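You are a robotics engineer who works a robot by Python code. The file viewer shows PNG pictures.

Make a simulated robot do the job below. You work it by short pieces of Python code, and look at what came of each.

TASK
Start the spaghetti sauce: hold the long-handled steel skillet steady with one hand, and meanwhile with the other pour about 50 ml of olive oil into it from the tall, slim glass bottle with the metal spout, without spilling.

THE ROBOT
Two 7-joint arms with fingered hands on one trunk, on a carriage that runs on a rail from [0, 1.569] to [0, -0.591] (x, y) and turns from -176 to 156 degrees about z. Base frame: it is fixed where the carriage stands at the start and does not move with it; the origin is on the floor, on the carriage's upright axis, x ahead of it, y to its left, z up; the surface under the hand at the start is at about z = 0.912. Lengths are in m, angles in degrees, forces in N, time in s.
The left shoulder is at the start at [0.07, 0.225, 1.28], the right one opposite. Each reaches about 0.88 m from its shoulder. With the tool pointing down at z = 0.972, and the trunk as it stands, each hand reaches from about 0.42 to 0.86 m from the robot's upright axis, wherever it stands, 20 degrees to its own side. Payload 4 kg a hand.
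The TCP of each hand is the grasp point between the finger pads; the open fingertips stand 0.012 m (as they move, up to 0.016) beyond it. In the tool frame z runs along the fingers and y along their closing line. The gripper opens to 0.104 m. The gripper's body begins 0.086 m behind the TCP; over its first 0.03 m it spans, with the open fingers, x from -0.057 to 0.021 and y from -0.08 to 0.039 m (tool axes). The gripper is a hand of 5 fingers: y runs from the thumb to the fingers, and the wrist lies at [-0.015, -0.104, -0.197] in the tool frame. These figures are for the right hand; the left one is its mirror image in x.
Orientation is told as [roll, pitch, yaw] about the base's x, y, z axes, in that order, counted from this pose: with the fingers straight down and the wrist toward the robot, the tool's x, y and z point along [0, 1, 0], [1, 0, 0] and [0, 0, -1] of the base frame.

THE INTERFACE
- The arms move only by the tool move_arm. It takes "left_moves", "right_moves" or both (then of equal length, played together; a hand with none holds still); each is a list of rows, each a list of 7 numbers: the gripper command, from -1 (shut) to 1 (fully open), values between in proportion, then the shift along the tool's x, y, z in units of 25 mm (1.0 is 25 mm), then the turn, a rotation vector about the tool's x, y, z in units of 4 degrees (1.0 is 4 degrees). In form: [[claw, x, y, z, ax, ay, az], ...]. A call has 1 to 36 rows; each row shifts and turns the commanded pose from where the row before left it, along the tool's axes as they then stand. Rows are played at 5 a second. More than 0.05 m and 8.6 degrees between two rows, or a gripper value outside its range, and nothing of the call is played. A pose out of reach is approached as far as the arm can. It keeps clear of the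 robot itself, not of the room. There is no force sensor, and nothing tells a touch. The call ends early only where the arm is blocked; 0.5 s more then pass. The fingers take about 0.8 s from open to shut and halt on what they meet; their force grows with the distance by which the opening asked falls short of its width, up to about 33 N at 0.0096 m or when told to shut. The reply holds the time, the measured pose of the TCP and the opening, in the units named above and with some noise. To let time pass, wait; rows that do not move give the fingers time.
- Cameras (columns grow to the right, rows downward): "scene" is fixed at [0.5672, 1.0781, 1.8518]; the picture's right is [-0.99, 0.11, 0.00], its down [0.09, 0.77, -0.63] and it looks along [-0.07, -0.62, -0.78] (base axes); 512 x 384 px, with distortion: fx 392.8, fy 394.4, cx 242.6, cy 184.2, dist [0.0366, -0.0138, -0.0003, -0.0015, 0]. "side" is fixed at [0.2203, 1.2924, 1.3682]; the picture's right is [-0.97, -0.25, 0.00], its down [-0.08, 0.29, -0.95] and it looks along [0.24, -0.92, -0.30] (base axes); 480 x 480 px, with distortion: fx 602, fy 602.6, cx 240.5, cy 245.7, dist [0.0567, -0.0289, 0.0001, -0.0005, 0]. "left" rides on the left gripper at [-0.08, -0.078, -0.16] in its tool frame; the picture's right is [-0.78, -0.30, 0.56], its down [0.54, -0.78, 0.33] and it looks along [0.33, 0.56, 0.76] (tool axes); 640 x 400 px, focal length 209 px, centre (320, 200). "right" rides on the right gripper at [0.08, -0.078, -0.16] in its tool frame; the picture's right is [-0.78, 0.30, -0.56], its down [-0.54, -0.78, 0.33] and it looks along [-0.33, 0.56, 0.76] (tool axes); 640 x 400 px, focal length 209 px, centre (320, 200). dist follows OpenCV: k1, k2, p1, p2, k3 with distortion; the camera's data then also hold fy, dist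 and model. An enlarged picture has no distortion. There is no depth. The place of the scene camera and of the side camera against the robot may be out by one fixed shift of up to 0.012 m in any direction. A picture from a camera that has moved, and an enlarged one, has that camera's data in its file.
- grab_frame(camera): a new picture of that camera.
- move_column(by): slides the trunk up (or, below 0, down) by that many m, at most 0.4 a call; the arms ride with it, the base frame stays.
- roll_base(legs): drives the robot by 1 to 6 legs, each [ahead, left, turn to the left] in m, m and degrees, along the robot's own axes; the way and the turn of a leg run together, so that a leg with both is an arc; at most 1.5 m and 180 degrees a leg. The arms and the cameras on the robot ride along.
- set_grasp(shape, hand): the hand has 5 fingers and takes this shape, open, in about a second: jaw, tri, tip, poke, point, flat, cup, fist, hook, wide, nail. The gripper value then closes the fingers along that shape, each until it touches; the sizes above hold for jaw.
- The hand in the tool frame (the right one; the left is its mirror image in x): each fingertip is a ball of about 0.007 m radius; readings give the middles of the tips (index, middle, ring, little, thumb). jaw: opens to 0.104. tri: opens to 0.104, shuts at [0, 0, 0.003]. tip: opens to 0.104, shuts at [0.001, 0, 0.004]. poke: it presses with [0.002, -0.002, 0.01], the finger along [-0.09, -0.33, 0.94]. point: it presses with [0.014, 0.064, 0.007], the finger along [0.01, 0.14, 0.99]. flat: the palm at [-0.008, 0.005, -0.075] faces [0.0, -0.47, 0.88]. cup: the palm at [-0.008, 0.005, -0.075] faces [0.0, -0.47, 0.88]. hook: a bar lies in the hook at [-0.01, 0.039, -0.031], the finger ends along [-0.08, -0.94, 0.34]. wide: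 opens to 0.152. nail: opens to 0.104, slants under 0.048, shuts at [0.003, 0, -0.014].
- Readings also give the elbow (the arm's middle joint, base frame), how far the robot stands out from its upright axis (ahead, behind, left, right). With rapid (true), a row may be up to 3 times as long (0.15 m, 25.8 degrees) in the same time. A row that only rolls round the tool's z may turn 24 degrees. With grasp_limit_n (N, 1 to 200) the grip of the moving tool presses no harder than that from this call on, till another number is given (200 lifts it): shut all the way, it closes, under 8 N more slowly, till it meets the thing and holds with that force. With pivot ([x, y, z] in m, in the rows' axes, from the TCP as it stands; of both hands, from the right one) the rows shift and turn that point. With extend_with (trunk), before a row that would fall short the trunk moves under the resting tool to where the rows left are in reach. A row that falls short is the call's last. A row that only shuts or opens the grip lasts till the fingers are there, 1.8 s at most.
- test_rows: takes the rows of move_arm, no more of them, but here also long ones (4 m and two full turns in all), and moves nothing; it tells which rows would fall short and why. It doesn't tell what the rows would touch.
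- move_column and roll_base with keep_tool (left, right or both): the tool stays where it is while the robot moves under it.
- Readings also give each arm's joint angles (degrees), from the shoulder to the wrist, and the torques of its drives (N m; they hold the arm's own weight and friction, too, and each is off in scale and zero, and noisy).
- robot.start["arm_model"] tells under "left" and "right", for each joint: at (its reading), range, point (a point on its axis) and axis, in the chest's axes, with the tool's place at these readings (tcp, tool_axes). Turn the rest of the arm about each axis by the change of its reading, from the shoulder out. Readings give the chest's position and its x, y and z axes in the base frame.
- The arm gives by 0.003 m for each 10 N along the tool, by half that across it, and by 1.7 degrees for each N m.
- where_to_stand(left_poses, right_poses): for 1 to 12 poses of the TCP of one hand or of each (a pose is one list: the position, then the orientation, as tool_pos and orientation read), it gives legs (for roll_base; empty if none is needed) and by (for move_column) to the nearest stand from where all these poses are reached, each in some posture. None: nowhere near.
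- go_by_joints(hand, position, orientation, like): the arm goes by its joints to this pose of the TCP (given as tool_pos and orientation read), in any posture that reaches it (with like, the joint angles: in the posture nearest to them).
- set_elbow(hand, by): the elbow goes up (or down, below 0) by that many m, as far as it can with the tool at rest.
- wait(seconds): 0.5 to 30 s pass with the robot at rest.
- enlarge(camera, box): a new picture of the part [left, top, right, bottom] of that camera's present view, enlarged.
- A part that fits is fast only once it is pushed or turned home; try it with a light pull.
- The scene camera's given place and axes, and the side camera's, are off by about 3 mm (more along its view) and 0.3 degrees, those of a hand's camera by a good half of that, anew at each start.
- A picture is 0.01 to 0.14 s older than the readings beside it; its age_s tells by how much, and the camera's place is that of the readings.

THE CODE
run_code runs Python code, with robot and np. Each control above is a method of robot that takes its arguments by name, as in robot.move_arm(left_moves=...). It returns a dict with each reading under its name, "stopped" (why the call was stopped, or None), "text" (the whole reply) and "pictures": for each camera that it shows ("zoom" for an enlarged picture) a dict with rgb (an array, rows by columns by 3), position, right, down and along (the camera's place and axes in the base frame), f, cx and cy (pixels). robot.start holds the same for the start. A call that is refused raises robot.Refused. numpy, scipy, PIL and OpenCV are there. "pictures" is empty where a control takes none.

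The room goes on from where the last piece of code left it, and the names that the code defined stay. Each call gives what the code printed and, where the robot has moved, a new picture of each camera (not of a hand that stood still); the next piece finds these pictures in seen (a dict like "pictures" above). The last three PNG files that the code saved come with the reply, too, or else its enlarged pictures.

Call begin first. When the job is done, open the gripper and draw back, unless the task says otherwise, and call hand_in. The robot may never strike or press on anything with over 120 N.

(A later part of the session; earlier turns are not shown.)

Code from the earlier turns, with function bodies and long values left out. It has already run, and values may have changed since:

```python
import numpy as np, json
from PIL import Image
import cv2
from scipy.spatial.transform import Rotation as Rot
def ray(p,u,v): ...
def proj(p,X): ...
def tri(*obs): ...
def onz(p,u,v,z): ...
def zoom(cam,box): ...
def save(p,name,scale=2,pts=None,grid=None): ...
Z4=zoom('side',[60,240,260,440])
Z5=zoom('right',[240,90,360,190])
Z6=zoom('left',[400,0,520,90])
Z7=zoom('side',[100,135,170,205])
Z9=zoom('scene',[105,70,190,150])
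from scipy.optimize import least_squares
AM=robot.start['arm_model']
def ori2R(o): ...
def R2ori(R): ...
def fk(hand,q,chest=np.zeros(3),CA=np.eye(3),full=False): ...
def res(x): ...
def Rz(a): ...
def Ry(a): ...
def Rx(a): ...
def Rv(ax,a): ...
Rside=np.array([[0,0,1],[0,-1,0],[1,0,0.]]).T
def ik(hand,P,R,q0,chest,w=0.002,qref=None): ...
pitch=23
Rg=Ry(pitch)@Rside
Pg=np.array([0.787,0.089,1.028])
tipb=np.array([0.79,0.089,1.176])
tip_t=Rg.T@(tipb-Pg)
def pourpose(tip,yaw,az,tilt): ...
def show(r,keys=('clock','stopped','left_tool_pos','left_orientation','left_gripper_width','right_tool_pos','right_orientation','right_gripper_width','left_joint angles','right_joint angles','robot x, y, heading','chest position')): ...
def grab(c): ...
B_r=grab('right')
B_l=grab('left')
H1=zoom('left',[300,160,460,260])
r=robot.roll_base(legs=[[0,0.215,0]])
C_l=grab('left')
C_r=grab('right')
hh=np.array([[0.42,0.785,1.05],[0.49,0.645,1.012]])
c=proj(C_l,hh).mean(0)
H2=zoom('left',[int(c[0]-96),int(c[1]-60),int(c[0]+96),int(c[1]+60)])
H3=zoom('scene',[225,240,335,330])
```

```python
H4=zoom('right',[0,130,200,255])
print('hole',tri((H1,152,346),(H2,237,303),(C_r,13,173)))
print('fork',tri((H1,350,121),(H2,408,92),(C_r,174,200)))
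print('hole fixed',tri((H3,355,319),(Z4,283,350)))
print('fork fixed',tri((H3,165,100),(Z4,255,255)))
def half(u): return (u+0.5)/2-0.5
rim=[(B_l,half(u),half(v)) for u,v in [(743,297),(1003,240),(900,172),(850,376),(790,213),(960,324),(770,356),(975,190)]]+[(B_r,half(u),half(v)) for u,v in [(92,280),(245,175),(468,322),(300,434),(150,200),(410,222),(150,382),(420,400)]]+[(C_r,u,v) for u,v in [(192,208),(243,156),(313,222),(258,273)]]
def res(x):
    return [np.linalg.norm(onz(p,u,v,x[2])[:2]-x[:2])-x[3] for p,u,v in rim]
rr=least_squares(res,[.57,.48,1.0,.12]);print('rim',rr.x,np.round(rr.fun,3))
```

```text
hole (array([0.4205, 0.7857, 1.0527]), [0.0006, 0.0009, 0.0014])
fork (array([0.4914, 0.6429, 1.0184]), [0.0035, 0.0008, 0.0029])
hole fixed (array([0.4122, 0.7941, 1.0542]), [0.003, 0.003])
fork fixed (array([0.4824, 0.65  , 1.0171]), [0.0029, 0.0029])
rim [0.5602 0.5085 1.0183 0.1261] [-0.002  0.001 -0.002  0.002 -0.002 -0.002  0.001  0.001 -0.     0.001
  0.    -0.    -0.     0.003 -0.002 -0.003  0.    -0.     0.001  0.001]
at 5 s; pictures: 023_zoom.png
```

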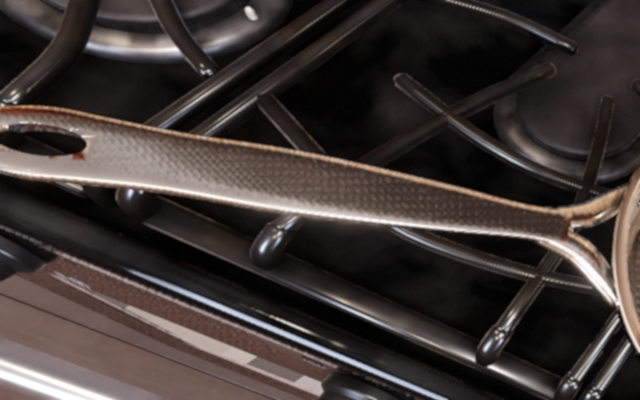

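```python
LAST=r
GR={'left':1.0,'right':1.0}
def pose(hand,r=None):
    r=r or LAST
    return np.array(r[hand+'_tool_pos'],float),ori2R(r[hand+'_orientation'])
def rows_from(P,R,path,g):
    rows=[]
    for i,(P2,R2) in enumerate(path):
        gi=g[i] if hasattr(g,'__len__') else g
        rows.append([float(gi)]+list(map(float,R.T@(P2-P)/0.025))+list(map(float,np.degrees(Rot.from_matrix(R.T@R2).as_rotvec())/4)))
        P,R=P2,R2
    return rows
def interp(P,R,P2,R2,step=0.02,ang=5,n=None,ease=True):
    rv=Rot.from_matrix(R.T@R2).as_rotvec()
    if n is None:
        n=max(1,int(np.ceil(max(np.linalg.norm(P2-P)/step,np.degrees(np.linalg.norm(rv))/ang)*(1.25 if ease else 1))))
    t=np.arange(1,n+1)/n
    if ease and n>2: t=0.55*t+0.45*(3*t**2-2*t**3)
    return [(P+(P2-P)*s,R@Rot.from_rotvec(rv*s).as_matrix()) for s in t]
def play(hand,rows,**kw):
    global LAST
    for i in range(0,len(rows),36):
        r=robot.move_arm(**{hand+'_moves':rows[i:i+36]},**kw);LAST=r
        if r['stopped']: print('STOPPED',r['stopped']);break
    return r
def goto(hand,P2,R2=None,g=None,step=0.02,ang=5,test=False,**kw):
    P,R=pose(hand)
    if R2 is None: R2=R
    if g is None: g=GR[hand]
    rows=rows_from(P,R,interp(P,R,np.array(P2,float),R2,step,ang),g)
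    if test:
        print(len(rows),robot.test_rows(**{hand+'_moves':rows[:36]})['text']);return
    GR[hand]=g
    r=play(hand,rows,**kw)
    Pn,Rn=pose(hand)
    print(hand,'at',Pn,r[hand+'_orientation'],'err',(Pn-P2).round(4),round(np.degrees(np.linalg.norm(Rot.from_matrix(Rn@R2.T).as_rotvec())),2),'w',r[hand+'_gripper_width'],'q',r[hand+'_joint angles'],'elbow',r[hand+'_elbow'],'t',r['clock'])
    return r
Ppre=Pg-0.15*Rg[:,2]+np.array([0,0,0.05])
print(Ppre)
goto('right',Ppre,Rg,step=0.025,ang=6,test=True)
```

```text
[0.6489 0.089  1.1366]
24 every row is in reach
right fingertips at the last pose, as now bent (base frame): [[0.655, 0.031, 1.141], [0.649, 0.03, 1.125], [0.639, 0.03, 1.111], [0.615, 0.032, 1.104], [0.651, 0.148, 1.136]]
at 5 s; pictures: scene, side
```

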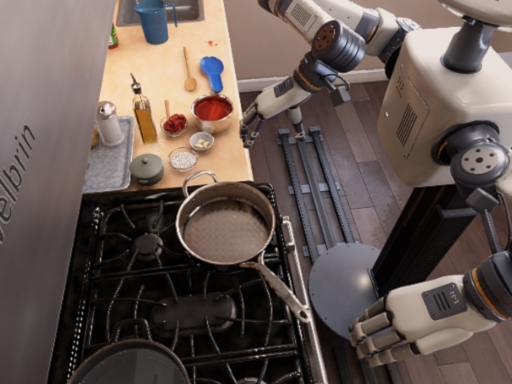

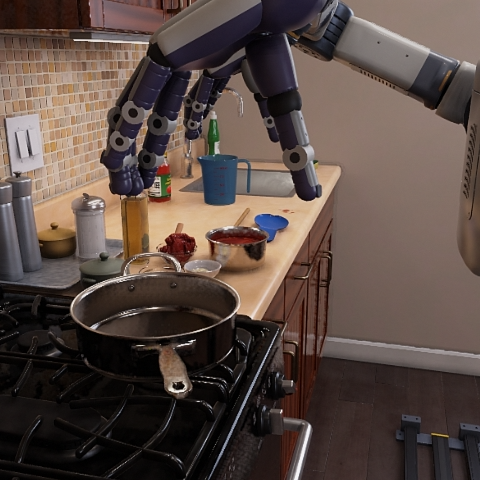

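```python
r=goto('right',Ppre,Rg,step=0.025,ang=6)
D_r=grab('right')
bp=np.array([[0.785,0.089,0.912],[0.785,0.089,1.18]])
print(proj(D_r,bp))
def zoom_on(cam,pts,margin=1.25,p=None):
    p=p or grab(cam)
    uv=np.atleast_2d(proj(p,pts));h,w=p['rgb'].shape[:2]
    c=(uv.max(0)+uv.min(0))/2;s=(uv.max(0)-uv.min(0))*margin
    k=max(s[0]/w,s[1]/h,1/7);s=np.array([w,h])*min(k,1)
    c=np.clip(c,s/2,np.array([w,h])-s/2)
    return zoom(cam,[int(c[0]-s[0]/2),int(c[1]-s[1]/2),int(c[0]+s[0]/2),int(c[1]+s[1]/2)])
D1=zoom_on('right',bp,1.2,D_r)
```

```text
right at [0.6485 0.0879 1.1365] [66.9, 0.0, -89.9] err [-0.0004 -0.0011 -0.0001] 0.14 w 0.1038 q [95.0, 52.0, -110.0, 112.5, -163.3, 93.7, 3.7] elbow [0.2911, -0.0664, 1.2879] t 10.1
[[318.2039 297.9819]
 [203.0292 219.5743]]
at 10 s; pictures: scene, right, side, 028_zoom.png
```

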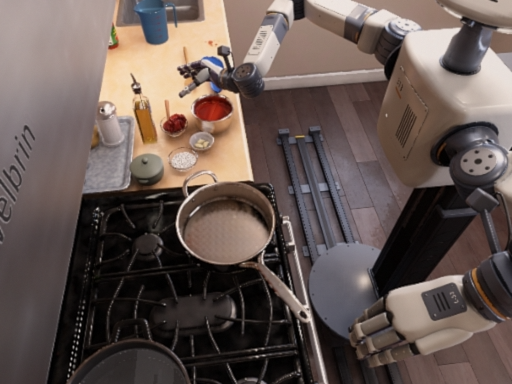

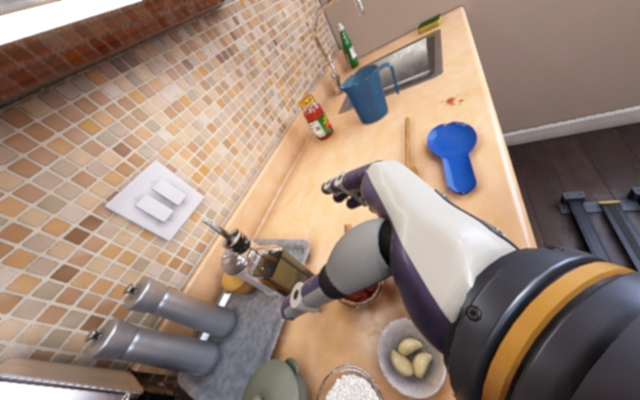

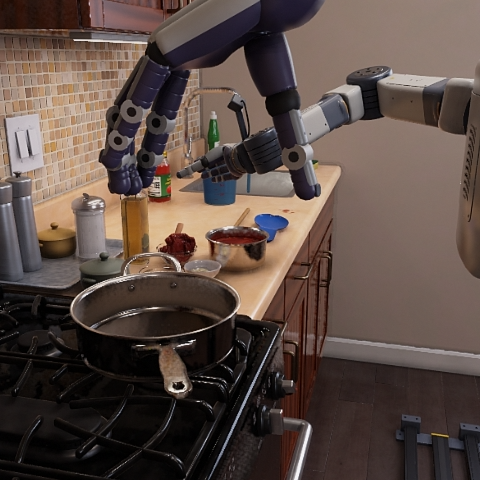

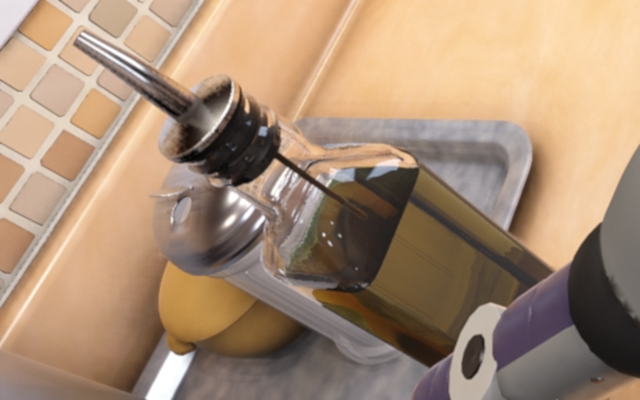

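```python
def rect(p,O,U,V,ur,vr,ppm=3,grid=10,label=True):
    # plane O+u*U+v*V (mm ranges), v up
    us=np.arange(ur[0],ur[1],1/ppm);vs=np.arange(vr[1],vr[0],-1/ppm)
    uu,vv=np.meshgrid(us,vs)
    X=np.array(O)+uu[...,None]/1000*np.array(U)+vv[...,None]/1000*np.array(V)
    uv=proj(p,X.reshape(-1,3)).reshape(*uu.shape,2).astype(np.float32)
    im=cv2.remap(np.ascontiguousarray(p['rgb']).astype(np.uint8),uv[...,0],uv[...,1],cv2.INTER_CUBIC)
    if grid:
        for u in range(int(np.ceil(ur[0]/grid))*grid,int(ur[1]),grid):
            x=int(round((u-ur[0])*ppm));cv2.line(im,(x,0),(x,8),(0,255,0),1)
            if label and u%(2*grid)==0: cv2.putText(im,str(u),(x-10,20),0,0.38,(0,255,0),1)
            for v in range(int(np.ceil(vr[0]/grid))*grid,int(vr[1]),grid):
                y=int(round((vr[1]-v)*ppm));cv2.circle(im,(x,y),1,(0,255,255),-1)
        for v in range(int(np.ceil(vr[0]/grid))*grid,int(vr[1]),grid):
            y=int(round((vr[1]-v)*ppm));cv2.line(im,(0,y),(8,y),(0,255,0),1)
            if label: cv2.putText(im,str(v),(10,y+4),0,0.38,(0,255,0),1)
    return im
r=goto('right',[0.64,0.011,1.085],Rg)
E_r=grab('right')
E1=zoom_on('right',bp,1.15,E_r)
print(E1['position'])
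print('tip',tri((D1,78,38),(Z5,470,50)))
im=rect(E1,[0.763,0.089,0.912],[0,-1,0],[0,0,1],(-50,50),(-20,290),3)
im2=rect(D1,[0.763,0.089,0.912],[0,-1,0],[0,0,1],(-50,50),(-20,290),3)
im3=rect(Z5,[0.763,0.089,0.912],[0,-1,0],[0,0,1],(-50,50),(-20,290),3)
im4=rect(Z6,[0.763,0.089,0.912],[0,-1,0],[0,0,1],(-50,50),(-20,290),3)
Image.fromarray(np.hstack([im,im2,im3,im4])).save('a.png')
save(E1,'b.png',2)
```

```text
right at [0.6419 0.0135 1.0851] [67.0, 0.0, -89.9] err [0.0019 0.0025 0.0001] 0.1 w 0.1038 q [110.8, 52.7, -141.0, 109.7, -164.1, 79.3, 20.3] elbow [0.2734, -0.0704, 1.3348] t 11.6
[0.5262 0.091  1.2221]
tip (array([0.7915, 0.0882, 1.1779]), [0.001, 0.001])
at 12 s; pictures: scene, right, side, a.png, b.png
```

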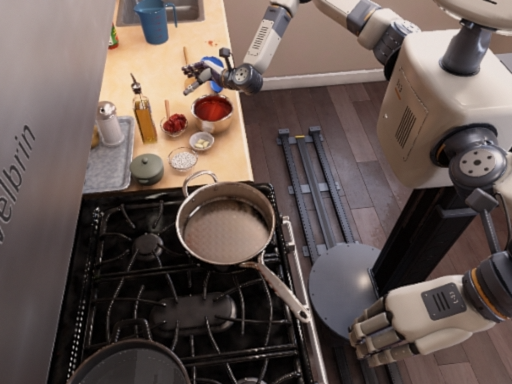

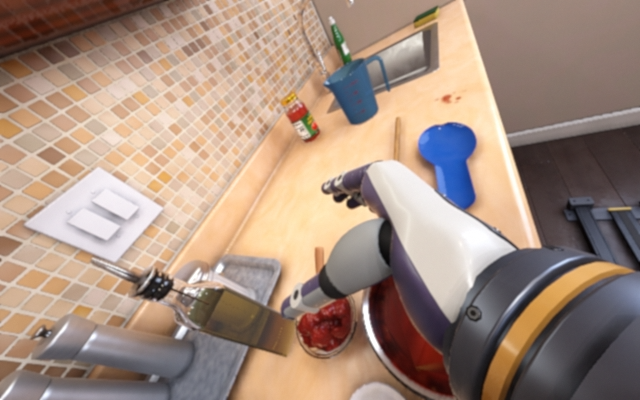

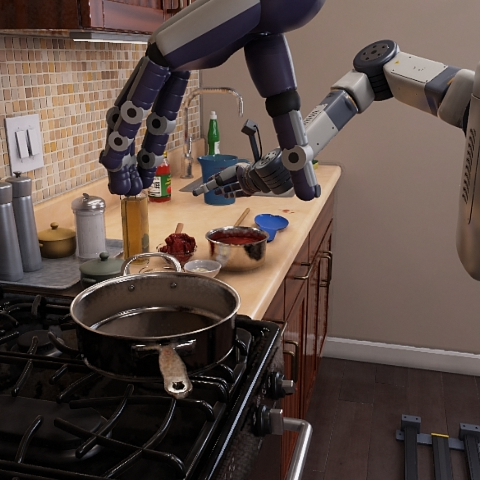

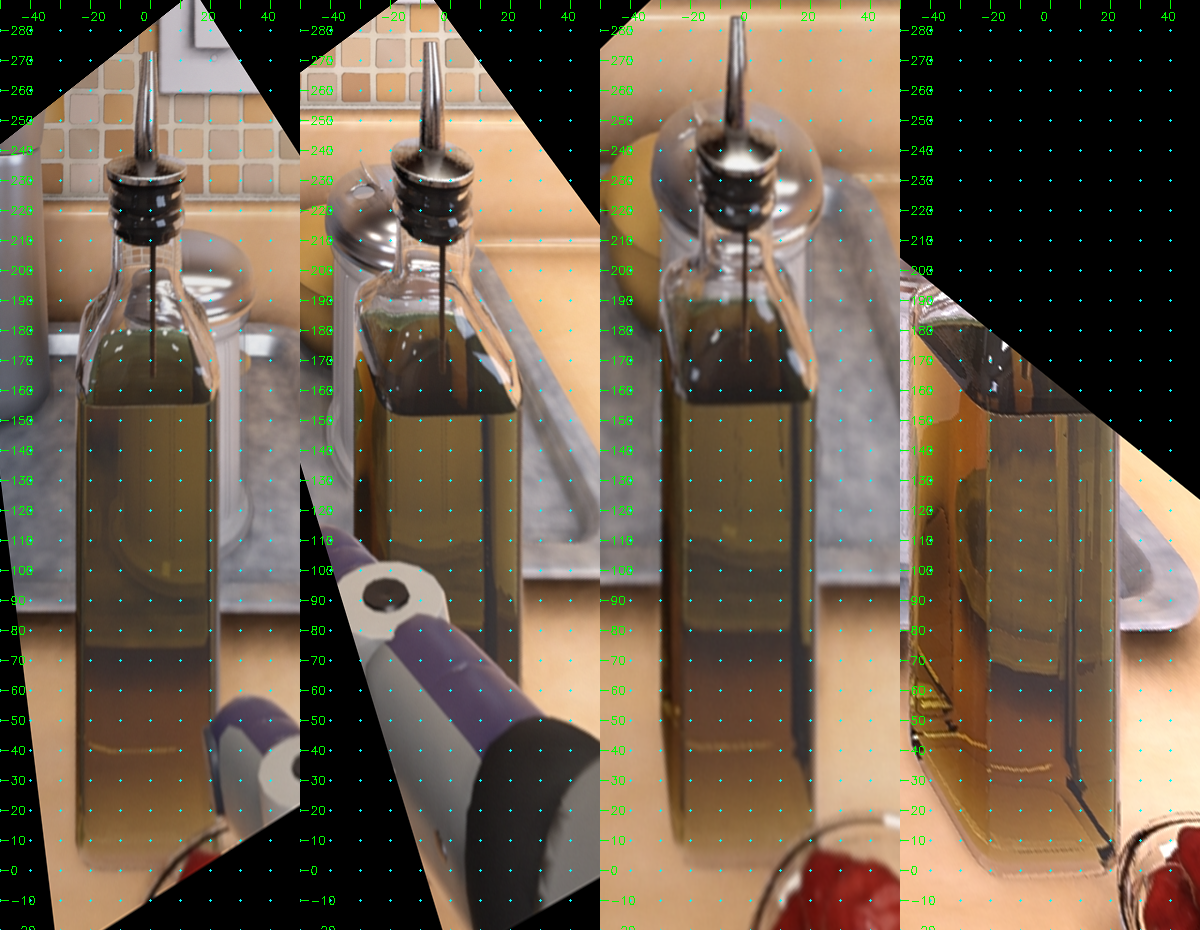

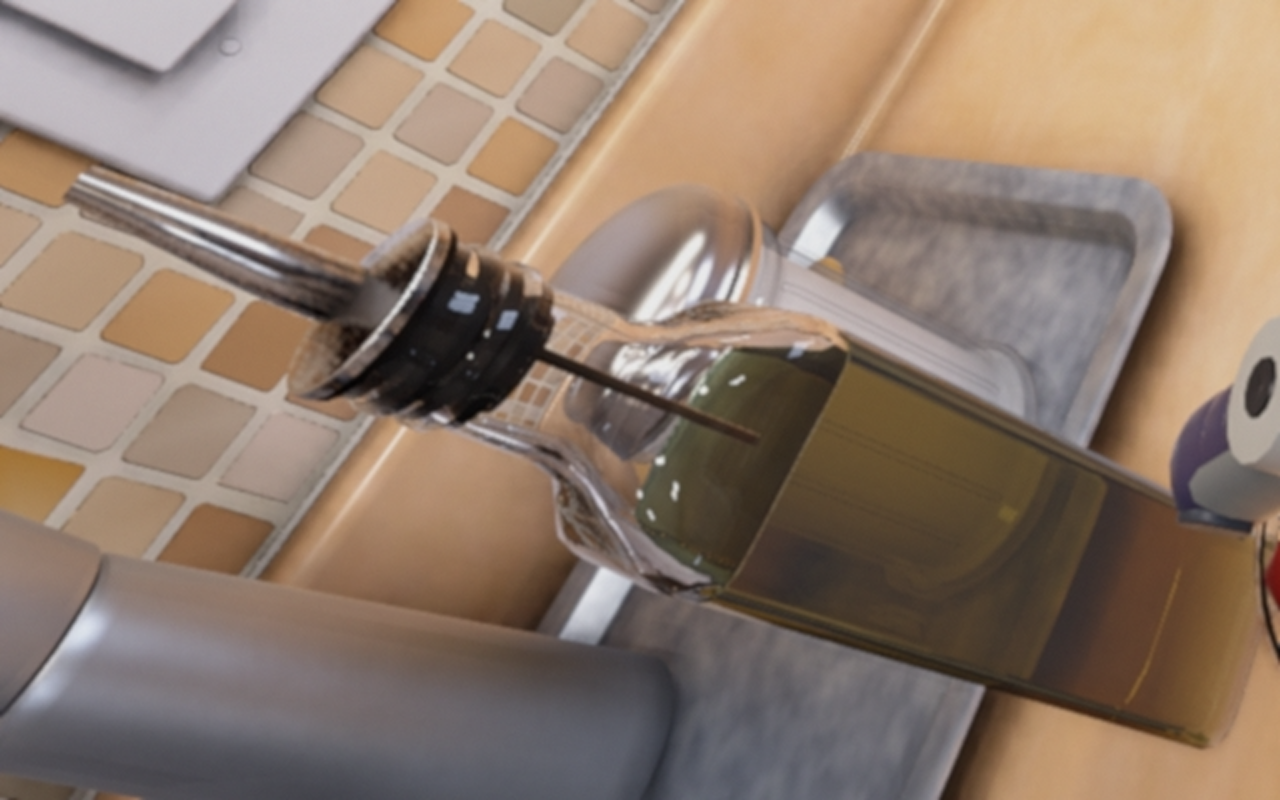

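```python
print('cap',tri((D1,198,119),(E1,186,155),(Z5,420,104)))
print('tip',tri((D1,78,38),(Z5,470,50),(E1,38,92)))
print('vent end',tri((D1,367,215),(E1,378,219)))
SH=np.array([0.010,-0.008,0.0])
def fx(p):
    q=dict(p);q['position']=np.array(p['position'])+SH;return q
print('cap fixed',tri((fx(Z7),219,215),(fx(Z9),199,74)))
print('tip fixed',tri((fx(Z7),199,88),(fx(Z9),177,18)))
E2=zoom_on('right',np.array([[0.763,0.06,1.05],[0.763,0.12,1.05],[0.763,0.06,1.08],[0.763,0.12,1.08]]),1.0,E_r)
im=rect(E2,[0.763,0.089,0.912],[0,-1,0],[0,0,1],(-30,30),(135,175),14,grid=5)
Image.fromarray(im).save('a.png')
im=rect(fx(Z7),[0.786,0.113,0.912],[-1,0,0],[0,0,1],(-40,45),(140,280),6,grid=10)
im2=rect(fx(Z9),[0.786,0.113,0.912],[-1,0,0],[0,0,1],(-40,45),(-10,200),4,grid=10)
Image.fromarray(np.hstack([im,im2])).save('b.png')
```

```text
cap (array([0.7809, 0.0909, 1.1392]), [0.0009, 0.0001, 0.0008])
tip (array([0.7867, 0.0894, 1.1804]), [0.0014, 0.001, 0.0004])
vent end (array([0.7709, 0.0881, 1.0715]), [0.0003, 0.0003])
cap fixed (array([0.7819, 0.0943, 1.1361]), [0.002, 0.002])
tip fixed (array([0.7867, 0.093 , 1.1756]), [0.0021, 0.0021])
at 12 s; pictures: a.png, b.png
```

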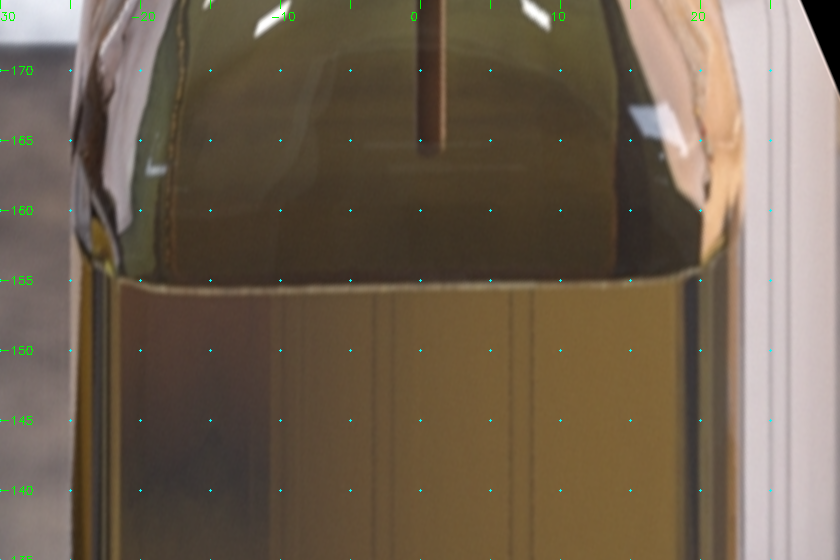

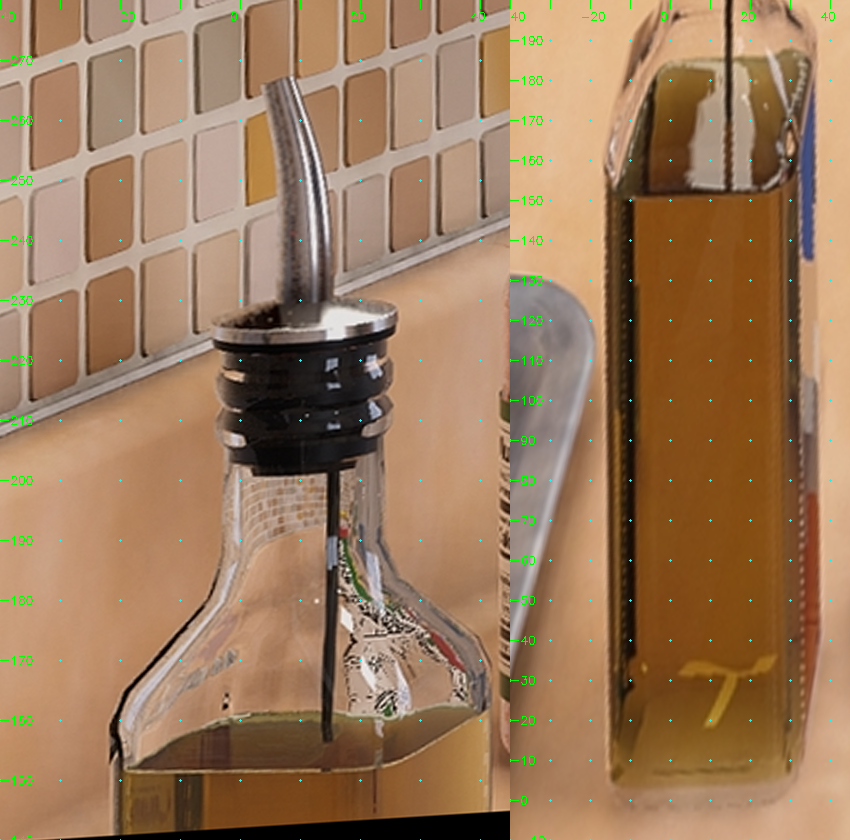

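```python
BOT=np.array([0.783,0.090,0.912])
Pg=np.array([0.780,0.090,1.028])
r=goto('right',Pg-0.13*Rg[:,2]+[0,0,0.005],Rg)
r=goto('right',Pg-0.055*Rg[:,2],Rg,step=0.015)
F1=zoom('scene',[100,60,260,180])
F2=zoom('side',[100,170,250,320])
```

```text
right at [0.66   0.0906 1.0826] [66.9, -0.1, -90.0] err [-0.0003  0.0006 -0.0012] 0.14 w 0.1038 q [103.7, 42.6, -131.9, 107.2, -159.0, 87.6, 20.5] elbow [0.3225, -0.0273, 1.3202] t 13.2
right at [0.7301 0.0881 1.0503] [66.9, -0.1, -90.0] err [ 0.0007 -0.0019  0.0008] 0.14 w 0.1038 q [98.0, 34.6, -131.2, 88.8, -157.4, 77.7, 19.9] elbow [0.3533, 0.0105, 1.2991] t 14.9
at 15 s; pictures: scene, right, side, 037_zoom.png, 038_zoom.png
```

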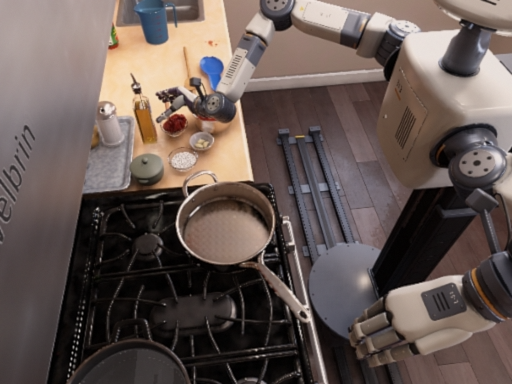

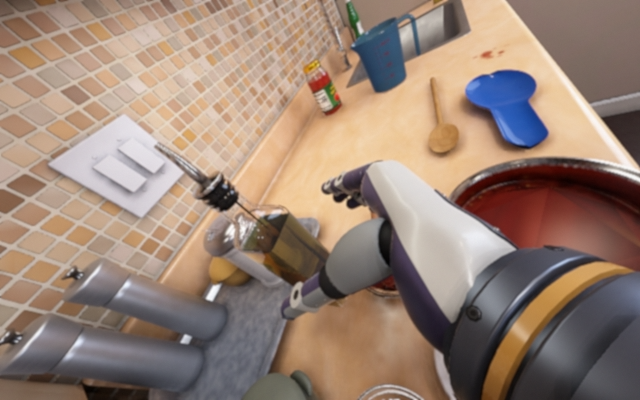

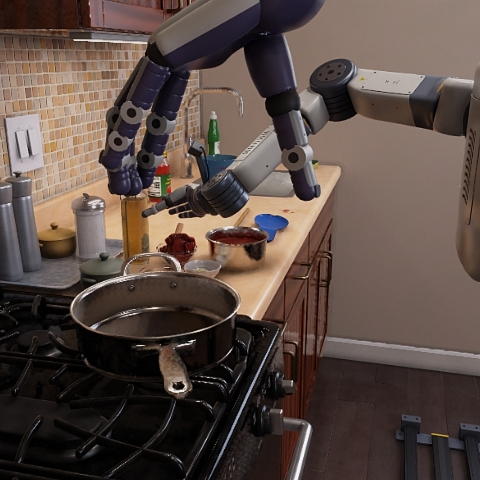

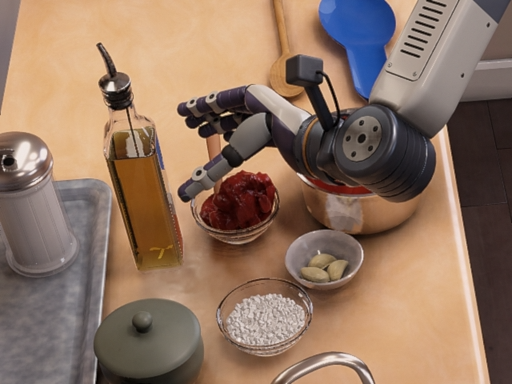

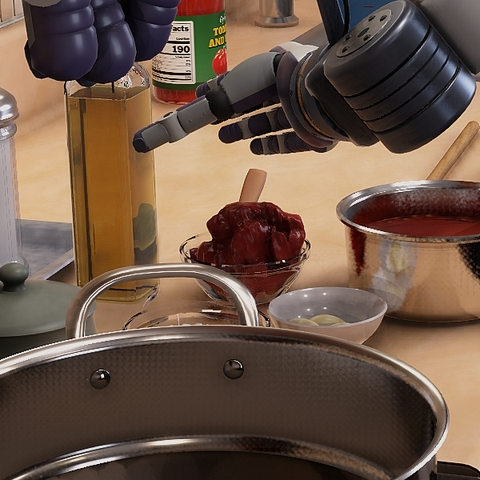

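```python
P,R=pose('right')
th=P+R@np.array(LAST['right_fingertips'][4])
print('thumb',th,tri((F1,186,193),(F2,143,142)))
r=goto('right',Pg,Rg,step=0.01)
F1=zoom('scene',[110,70,210,145])
F2=zoom('side',[105,185,195,275])
```

```text
thumb [0.732  0.1477 1.0492] (array([0.7207, 0.1613, 1.0483]), [0.0029, 0.0029])
right at [0.779  0.0888 1.0286] [67.1, 0.4, -89.9] err [-0.001  -0.0012  0.0006] 0.42 w 0.1038 q [91.5, 28.0, -129.4, 72.2, -156.5, 69.5, 18.4] elbow [0.3757, 0.0436, 1.2771] t 16.7
at 17 s; pictures: scene, right, side, 041_zoom.png, 042_zoom.png
```

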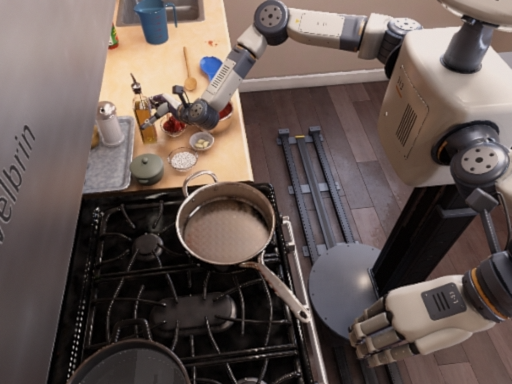

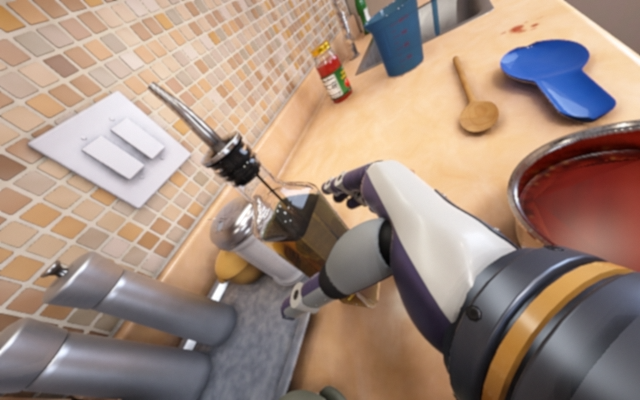

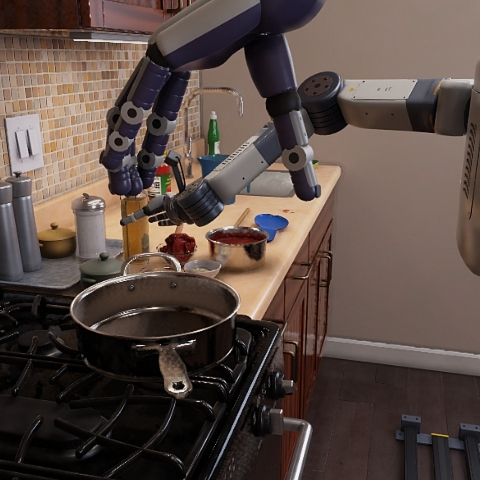

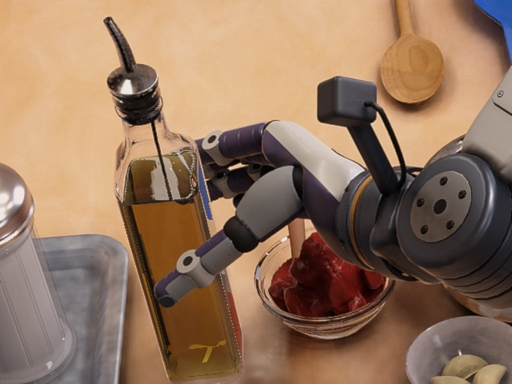

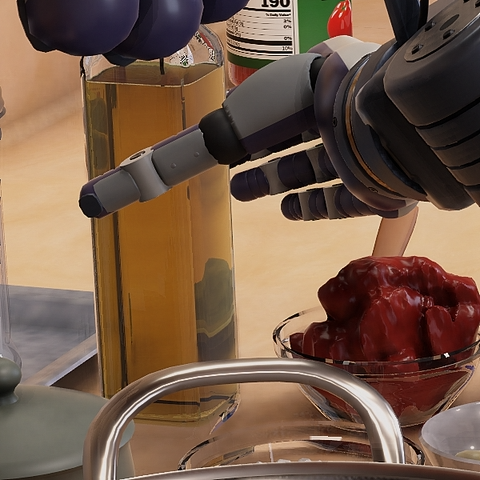

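```python
def gval(w): return float(np.clip(w/0.104*2-1,-1,1))
def grip(hand,w,n=3,**kw):
    g=gval(w) if w>0 else -1.0
    g0=GR[hand];GR[hand]=g
    rows=[[g0+(g-g0)*(i+1)/n,0,0,0,0,0,0] for i in range(n)]+[[g,0,0,0,0,0,0]]
    r=play(hand,rows,**kw)
    print(hand,'width',r[hand+'_gripper_width'],'tips',r[hand+'_fingertips'],'pos',r[hand+'_tool_pos'],r[hand+'_orientation'])
    return r
r=grip('right',0.060)
P,R=pose('right')
print(P+np.array(r['right_fingertips'])@R.T)
F1=zoom('scene',[110,70,190,130])
F2=zoom('side',[110,185,180,255])
F3=zoom('right',[220,160,400,300])
```

```text
right width 0.0598 tips [[0.0058, 0.0371, 0.0038], [-0.0109, 0.0364, 0.0039], [-0.027, 0.0384, 0.0006], [-0.0411, 0.0344, -0.0101], [-0.0004, -0.0388, 0.0032]] pos [0.7787, 0.0887, 1.0288] [67.1, 0.4, -89.9]
[[0.7845 0.0516 1.0324]
 [0.7781 0.0524 1.017 ]
 [0.7688 0.0505 1.0034]
 [0.7535 0.0545 0.9946]
 [0.7814 0.1275 1.0275]]
at 19 s; pictures: scene, right, side, 045_zoom.png, 046_zoom.png, 047_zoom.png
```

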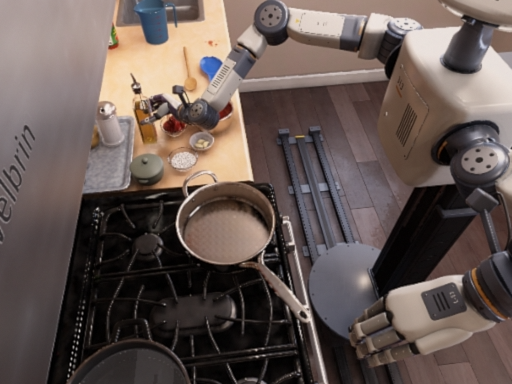

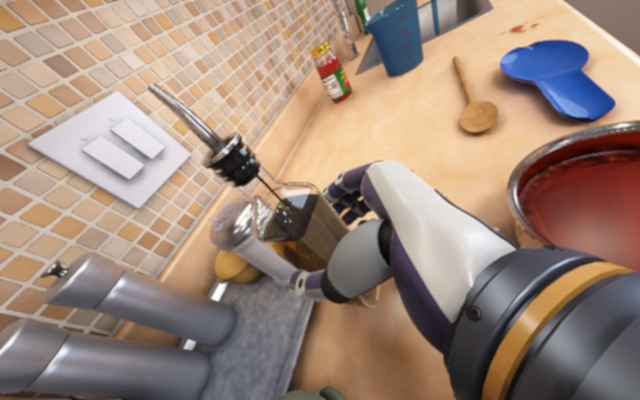

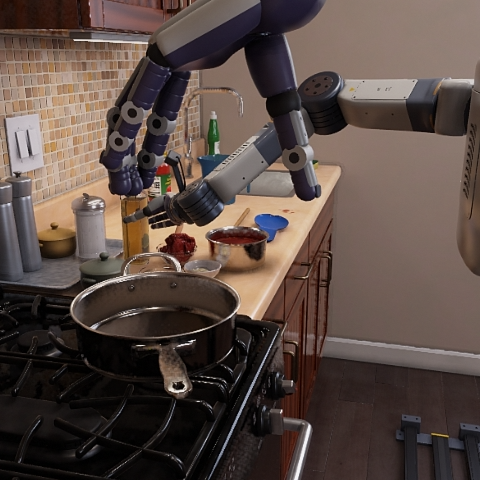

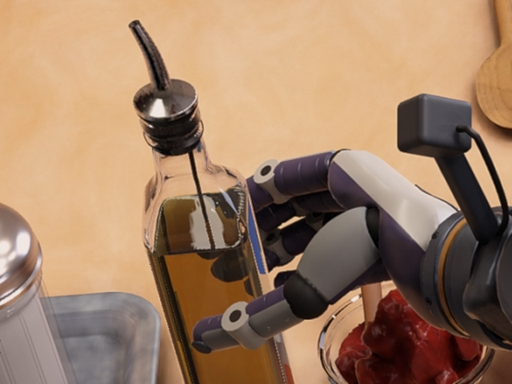

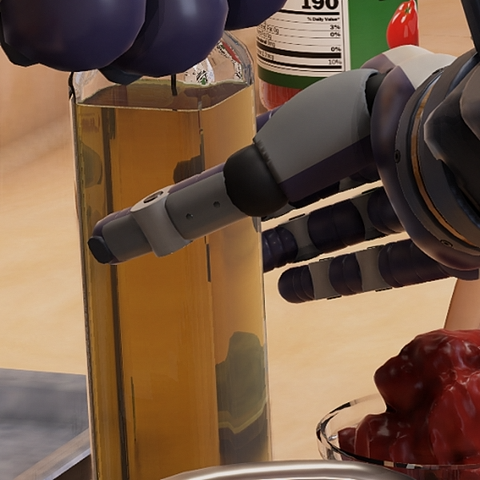

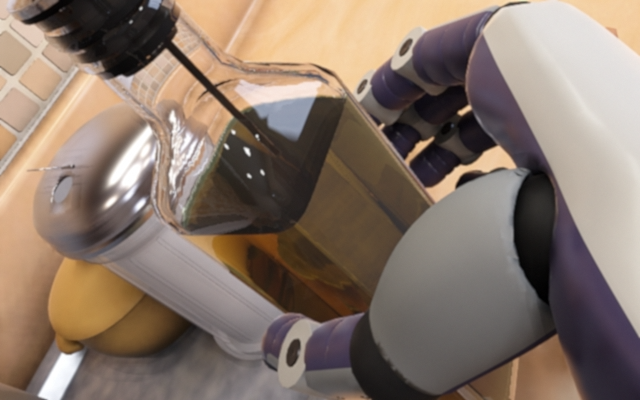

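```python
G_r=grab('right')
G1=zoom('right',[130,70,290,170])
ims=[rect(F3,[0.7595,0.09,0.912],[0,-1,0],[0,0,1],(-50,50),(90,200),5),rect(F3,[0.783,0.1135,0.912],[-1,0,0],[0,0,1],(-50,50),(90,200),5)]
Image.fromarray(np.hstack(ims)).save('a.png')
save(G1,'b.png',2,pts=np.array([[0.783,0.09,1.139],[0.788,0.09,1.179]]))
```

```text
at 19 s; pictures: a.png, b.png
```

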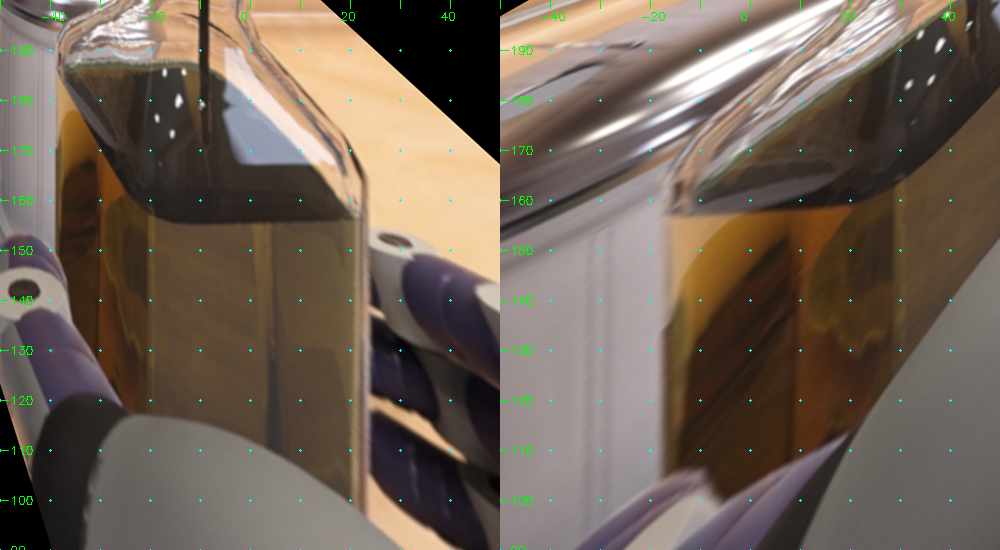

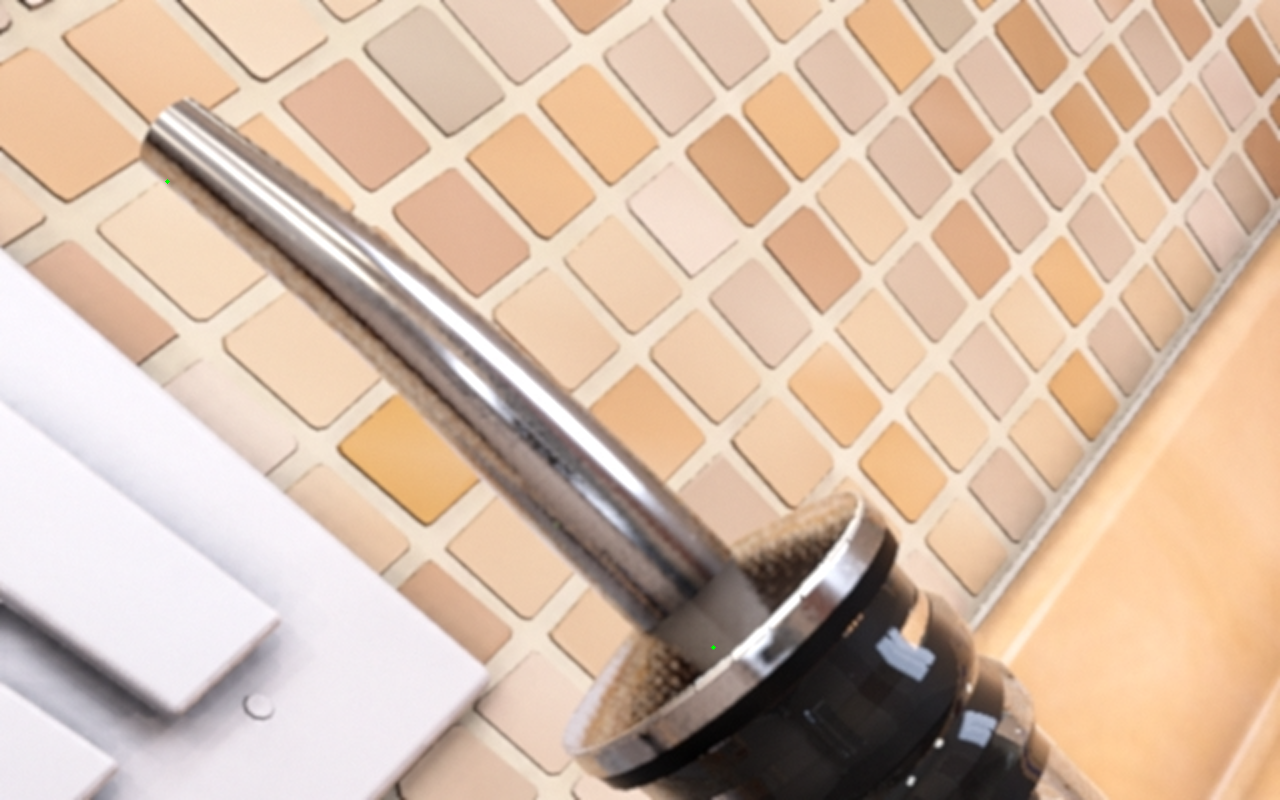

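```python
print('tip',tri((G1,83,62),(E1,38,92),(Z5,470,50),(D1,78,38)),'cap',tri((G1,356,312),(E1,186,155),(Z5,420,104),(D1,198,119)))
play('right',[[GR['right']]+list(Rg.T@np.array([0.004,0.0002,0])/0.025)+[0,0,0]]*2)
r=grip('right',0.044,n=4)
r=grip('right',0.0,n=3)
show(r)
F1=zoom('scene',[110,70,190,130])
F2=zoom('side',[105,185,195,275])
F3=zoom('right',[140,60,420,300])
```

```text
tip (array([0.7851, 0.0895, 1.1809]), [0.0005, 0.0002, 0.0014, 0.0012]) cap (array([0.7791, 0.0911, 1.1403]), [0.0006, 0.0004, 0.0009, 0.0009])
right width 0.0438 tips [[0.006, 0.0289, 0.0043], [-0.0109, 0.0306, 0.0039], [-0.0269, 0.0302, -0.0006], [-0.0439, 0.0285, -0.012], [-0.0001, -0.0301, 0.0033]] pos [0.7881, 0.091, 1.0306] [67.1, 0.3, -89.9]
right width 0.037 tips [[0.005, 0.0286, 0.0043], [-0.0123, 0.0298, 0.0043], [-0.0284, 0.0307, -0.0002], [-0.0439, 0.0285, -0.012], [0.0014, -0.028, 0.0033]] pos [0.7875, 0.0904, 1.0299] [67.1, -0.1, -89.9]
clock : 23.3
stopped : None
left_tool_pos : [0.3395, 0.9064, 1.2891]
left_orientation : [0.2, 0.0, -0.2]
left_gripper_width : 0.1038
right_tool_pos : [0.7875, 0.0904, 1.0299]
right_orientation : [67.1, -0.1, -89.9]
right_gripper_width : 0.037
left_joint angles : [55.3, 125.9, -34.0, 116.4, 117.4, -66.5, 4.2]
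right_joint angles : [91.1, 27.0, -129.1, 69.8, -156.2, 68.4, 17.5]
robot x, y, heading : [0.0018, 0.4193, -0.4]
chest position : [-0.0002, 0.4209, 1.281]
at 23 s; pictures: scene, right, side, 054_zoom.png, 055_zoom.png, 056_zoom.png
```

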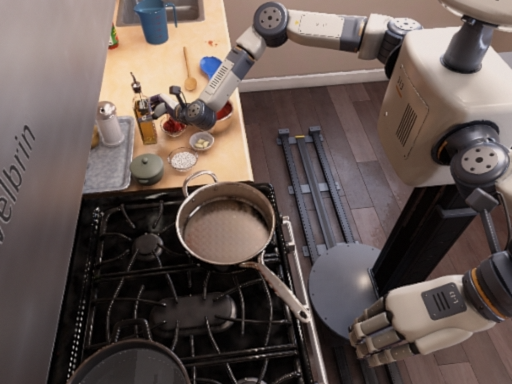

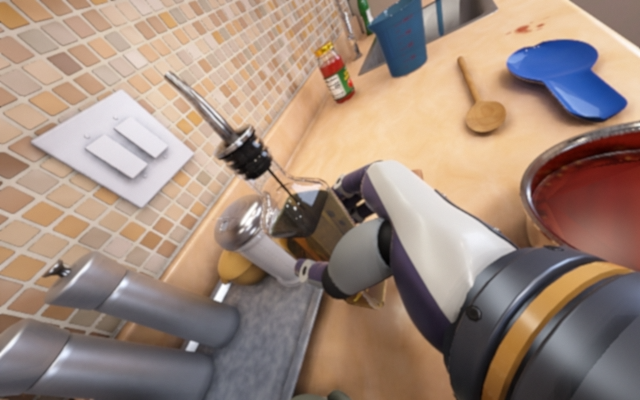

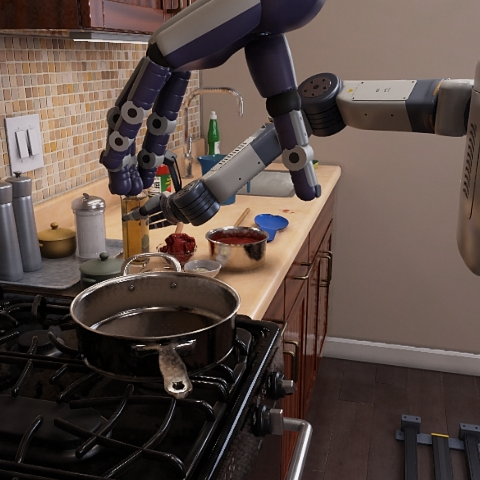

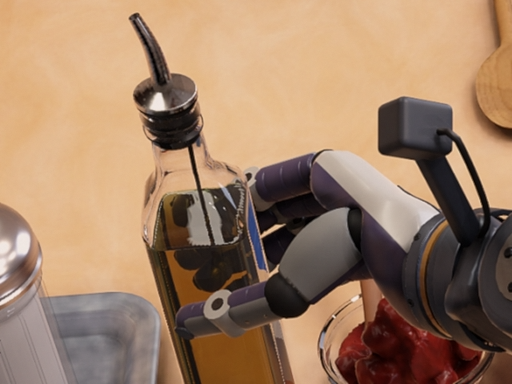

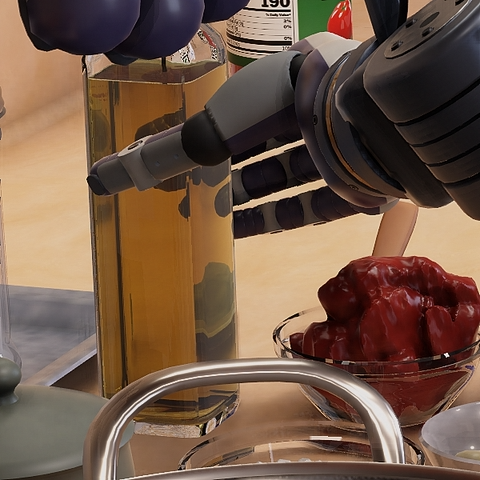

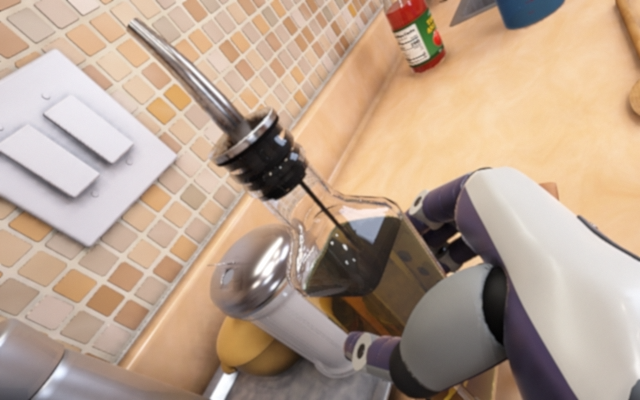

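```python
P_pick,R_pick=pose('right')
K0=F3
tq0=LAST['right_joint torques']
r=goto('right',P_pick+[0,0,0.02],R_pick,step=0.006)
r=goto('right',P_pick+[-0.02,0,0.11],R_pick,step=0.015)
print(tq0,r['right_joint torques'],r['right_fingertips'])
K1=zoom('right',[140,60,420,300])
F1=zoom('scene',[90,30,230,135])
```

```text
right at [0.7879 0.0897 1.0482] [67.1, 0.3, -89.9] err [ 0.0004 -0.0007 -0.0017] 0.4 w 0.0364 q [93.3, 28.2, -128.5, 72.2, -155.2, 69.2, 16.1] elbow [0.3759, 0.0463, 1.2857] t 25.2
right at [0.7658 0.0912 1.1388] [67.0, -0.3, -89.9] err [-0.0017  0.0008 -0.0011] 0.22 w 0.0358 q [105.6, 33.3, -129.0, 84.7, -149.8, 74.3, 10.3] elbow [0.352, 0.0176, 1.3464] t 27.3
[22.16, 0.85, 3.22, -1.92, -1.03, 0.23, 0.17] [26.23, 0.08, 5.71, -4.22, -3.09, 0.62, 0.25] [[0.0057, 0.0293, 0.0038], [-0.0108, 0.0302, 0.0035], [-0.0278, 0.0302, 0.0008], [-0.0429, 0.0273, -0.0119], [-0.0003, -0.0272, 0.0036]]
at 27 s; pictures: scene, right, side, 060_zoom.png, 061_zoom.png
```

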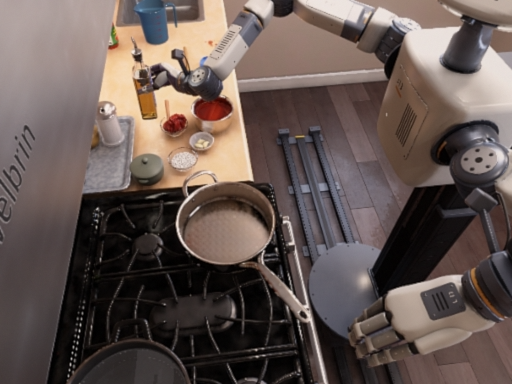

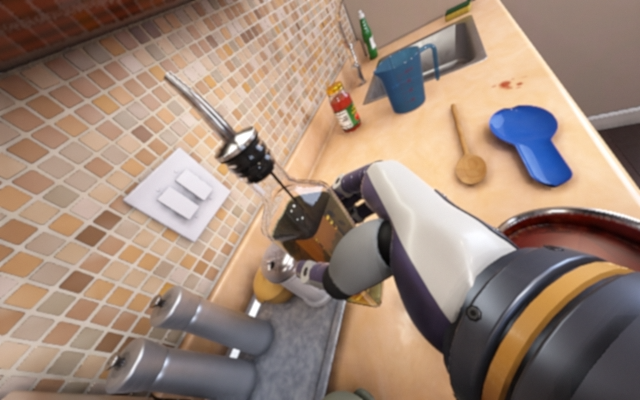

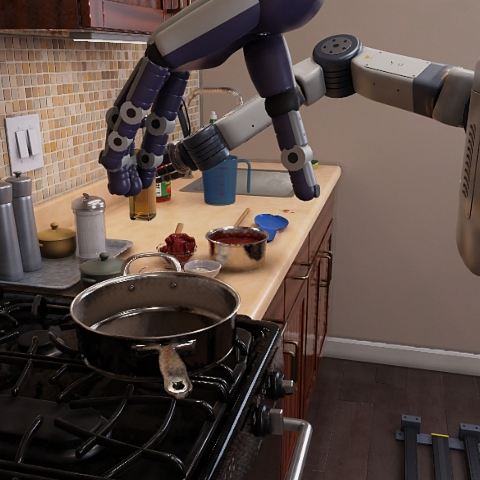

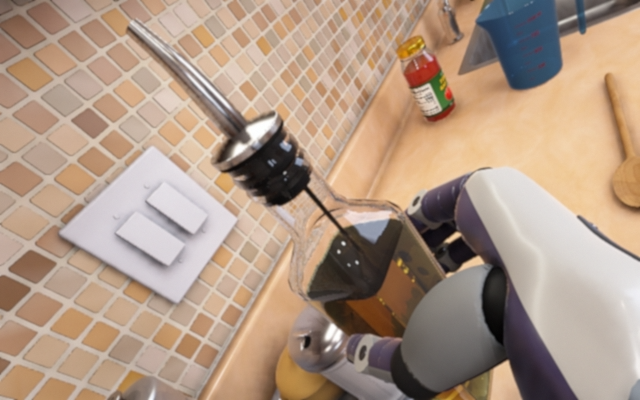

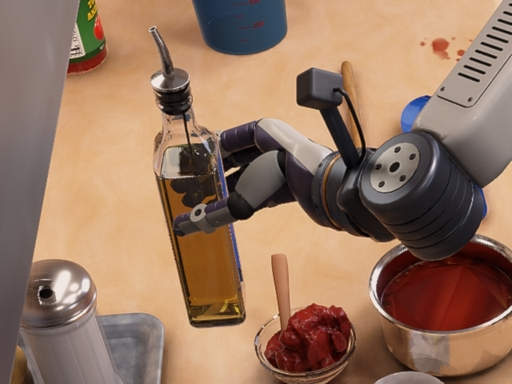

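```python
PAN=np.array([0.5602,0.5085,1.018])
hole=np.array([0.4205,0.7857,1.0527])
hd=(hole-PAN)*[1,1,0];hd/=np.linalg.norm(hd);hn=np.array([hd[1],-hd[0],0])
print(hd,hn,np.degrees(np.arctan2(hn[1],hn[0])))
O=np.array([PAN[0],PAN[1],1.0])
ims=[rect(p,O,hd,[0,0,1],(120,345),(-20,90),4) for p in (H1,H2)]
Image.fromarray(np.vstack(ims)).save('a.png')
sl=np.array([*(hd[:2]*0.9775),0.211])
ims=[rect(p,O+hd*0.15+[0,0,0.018],sl,hn,(-20,200),(-30,30),4) for p in (H1,H2,H4,fx(H3))]
Image.fromarray(np.vstack(ims)).save('b.png')
```

```text
[-0.45   0.893  0.   ] [0.893 0.45  0.   ] 26.746653673579406
at 27 s; pictures: a.png, b.png
```

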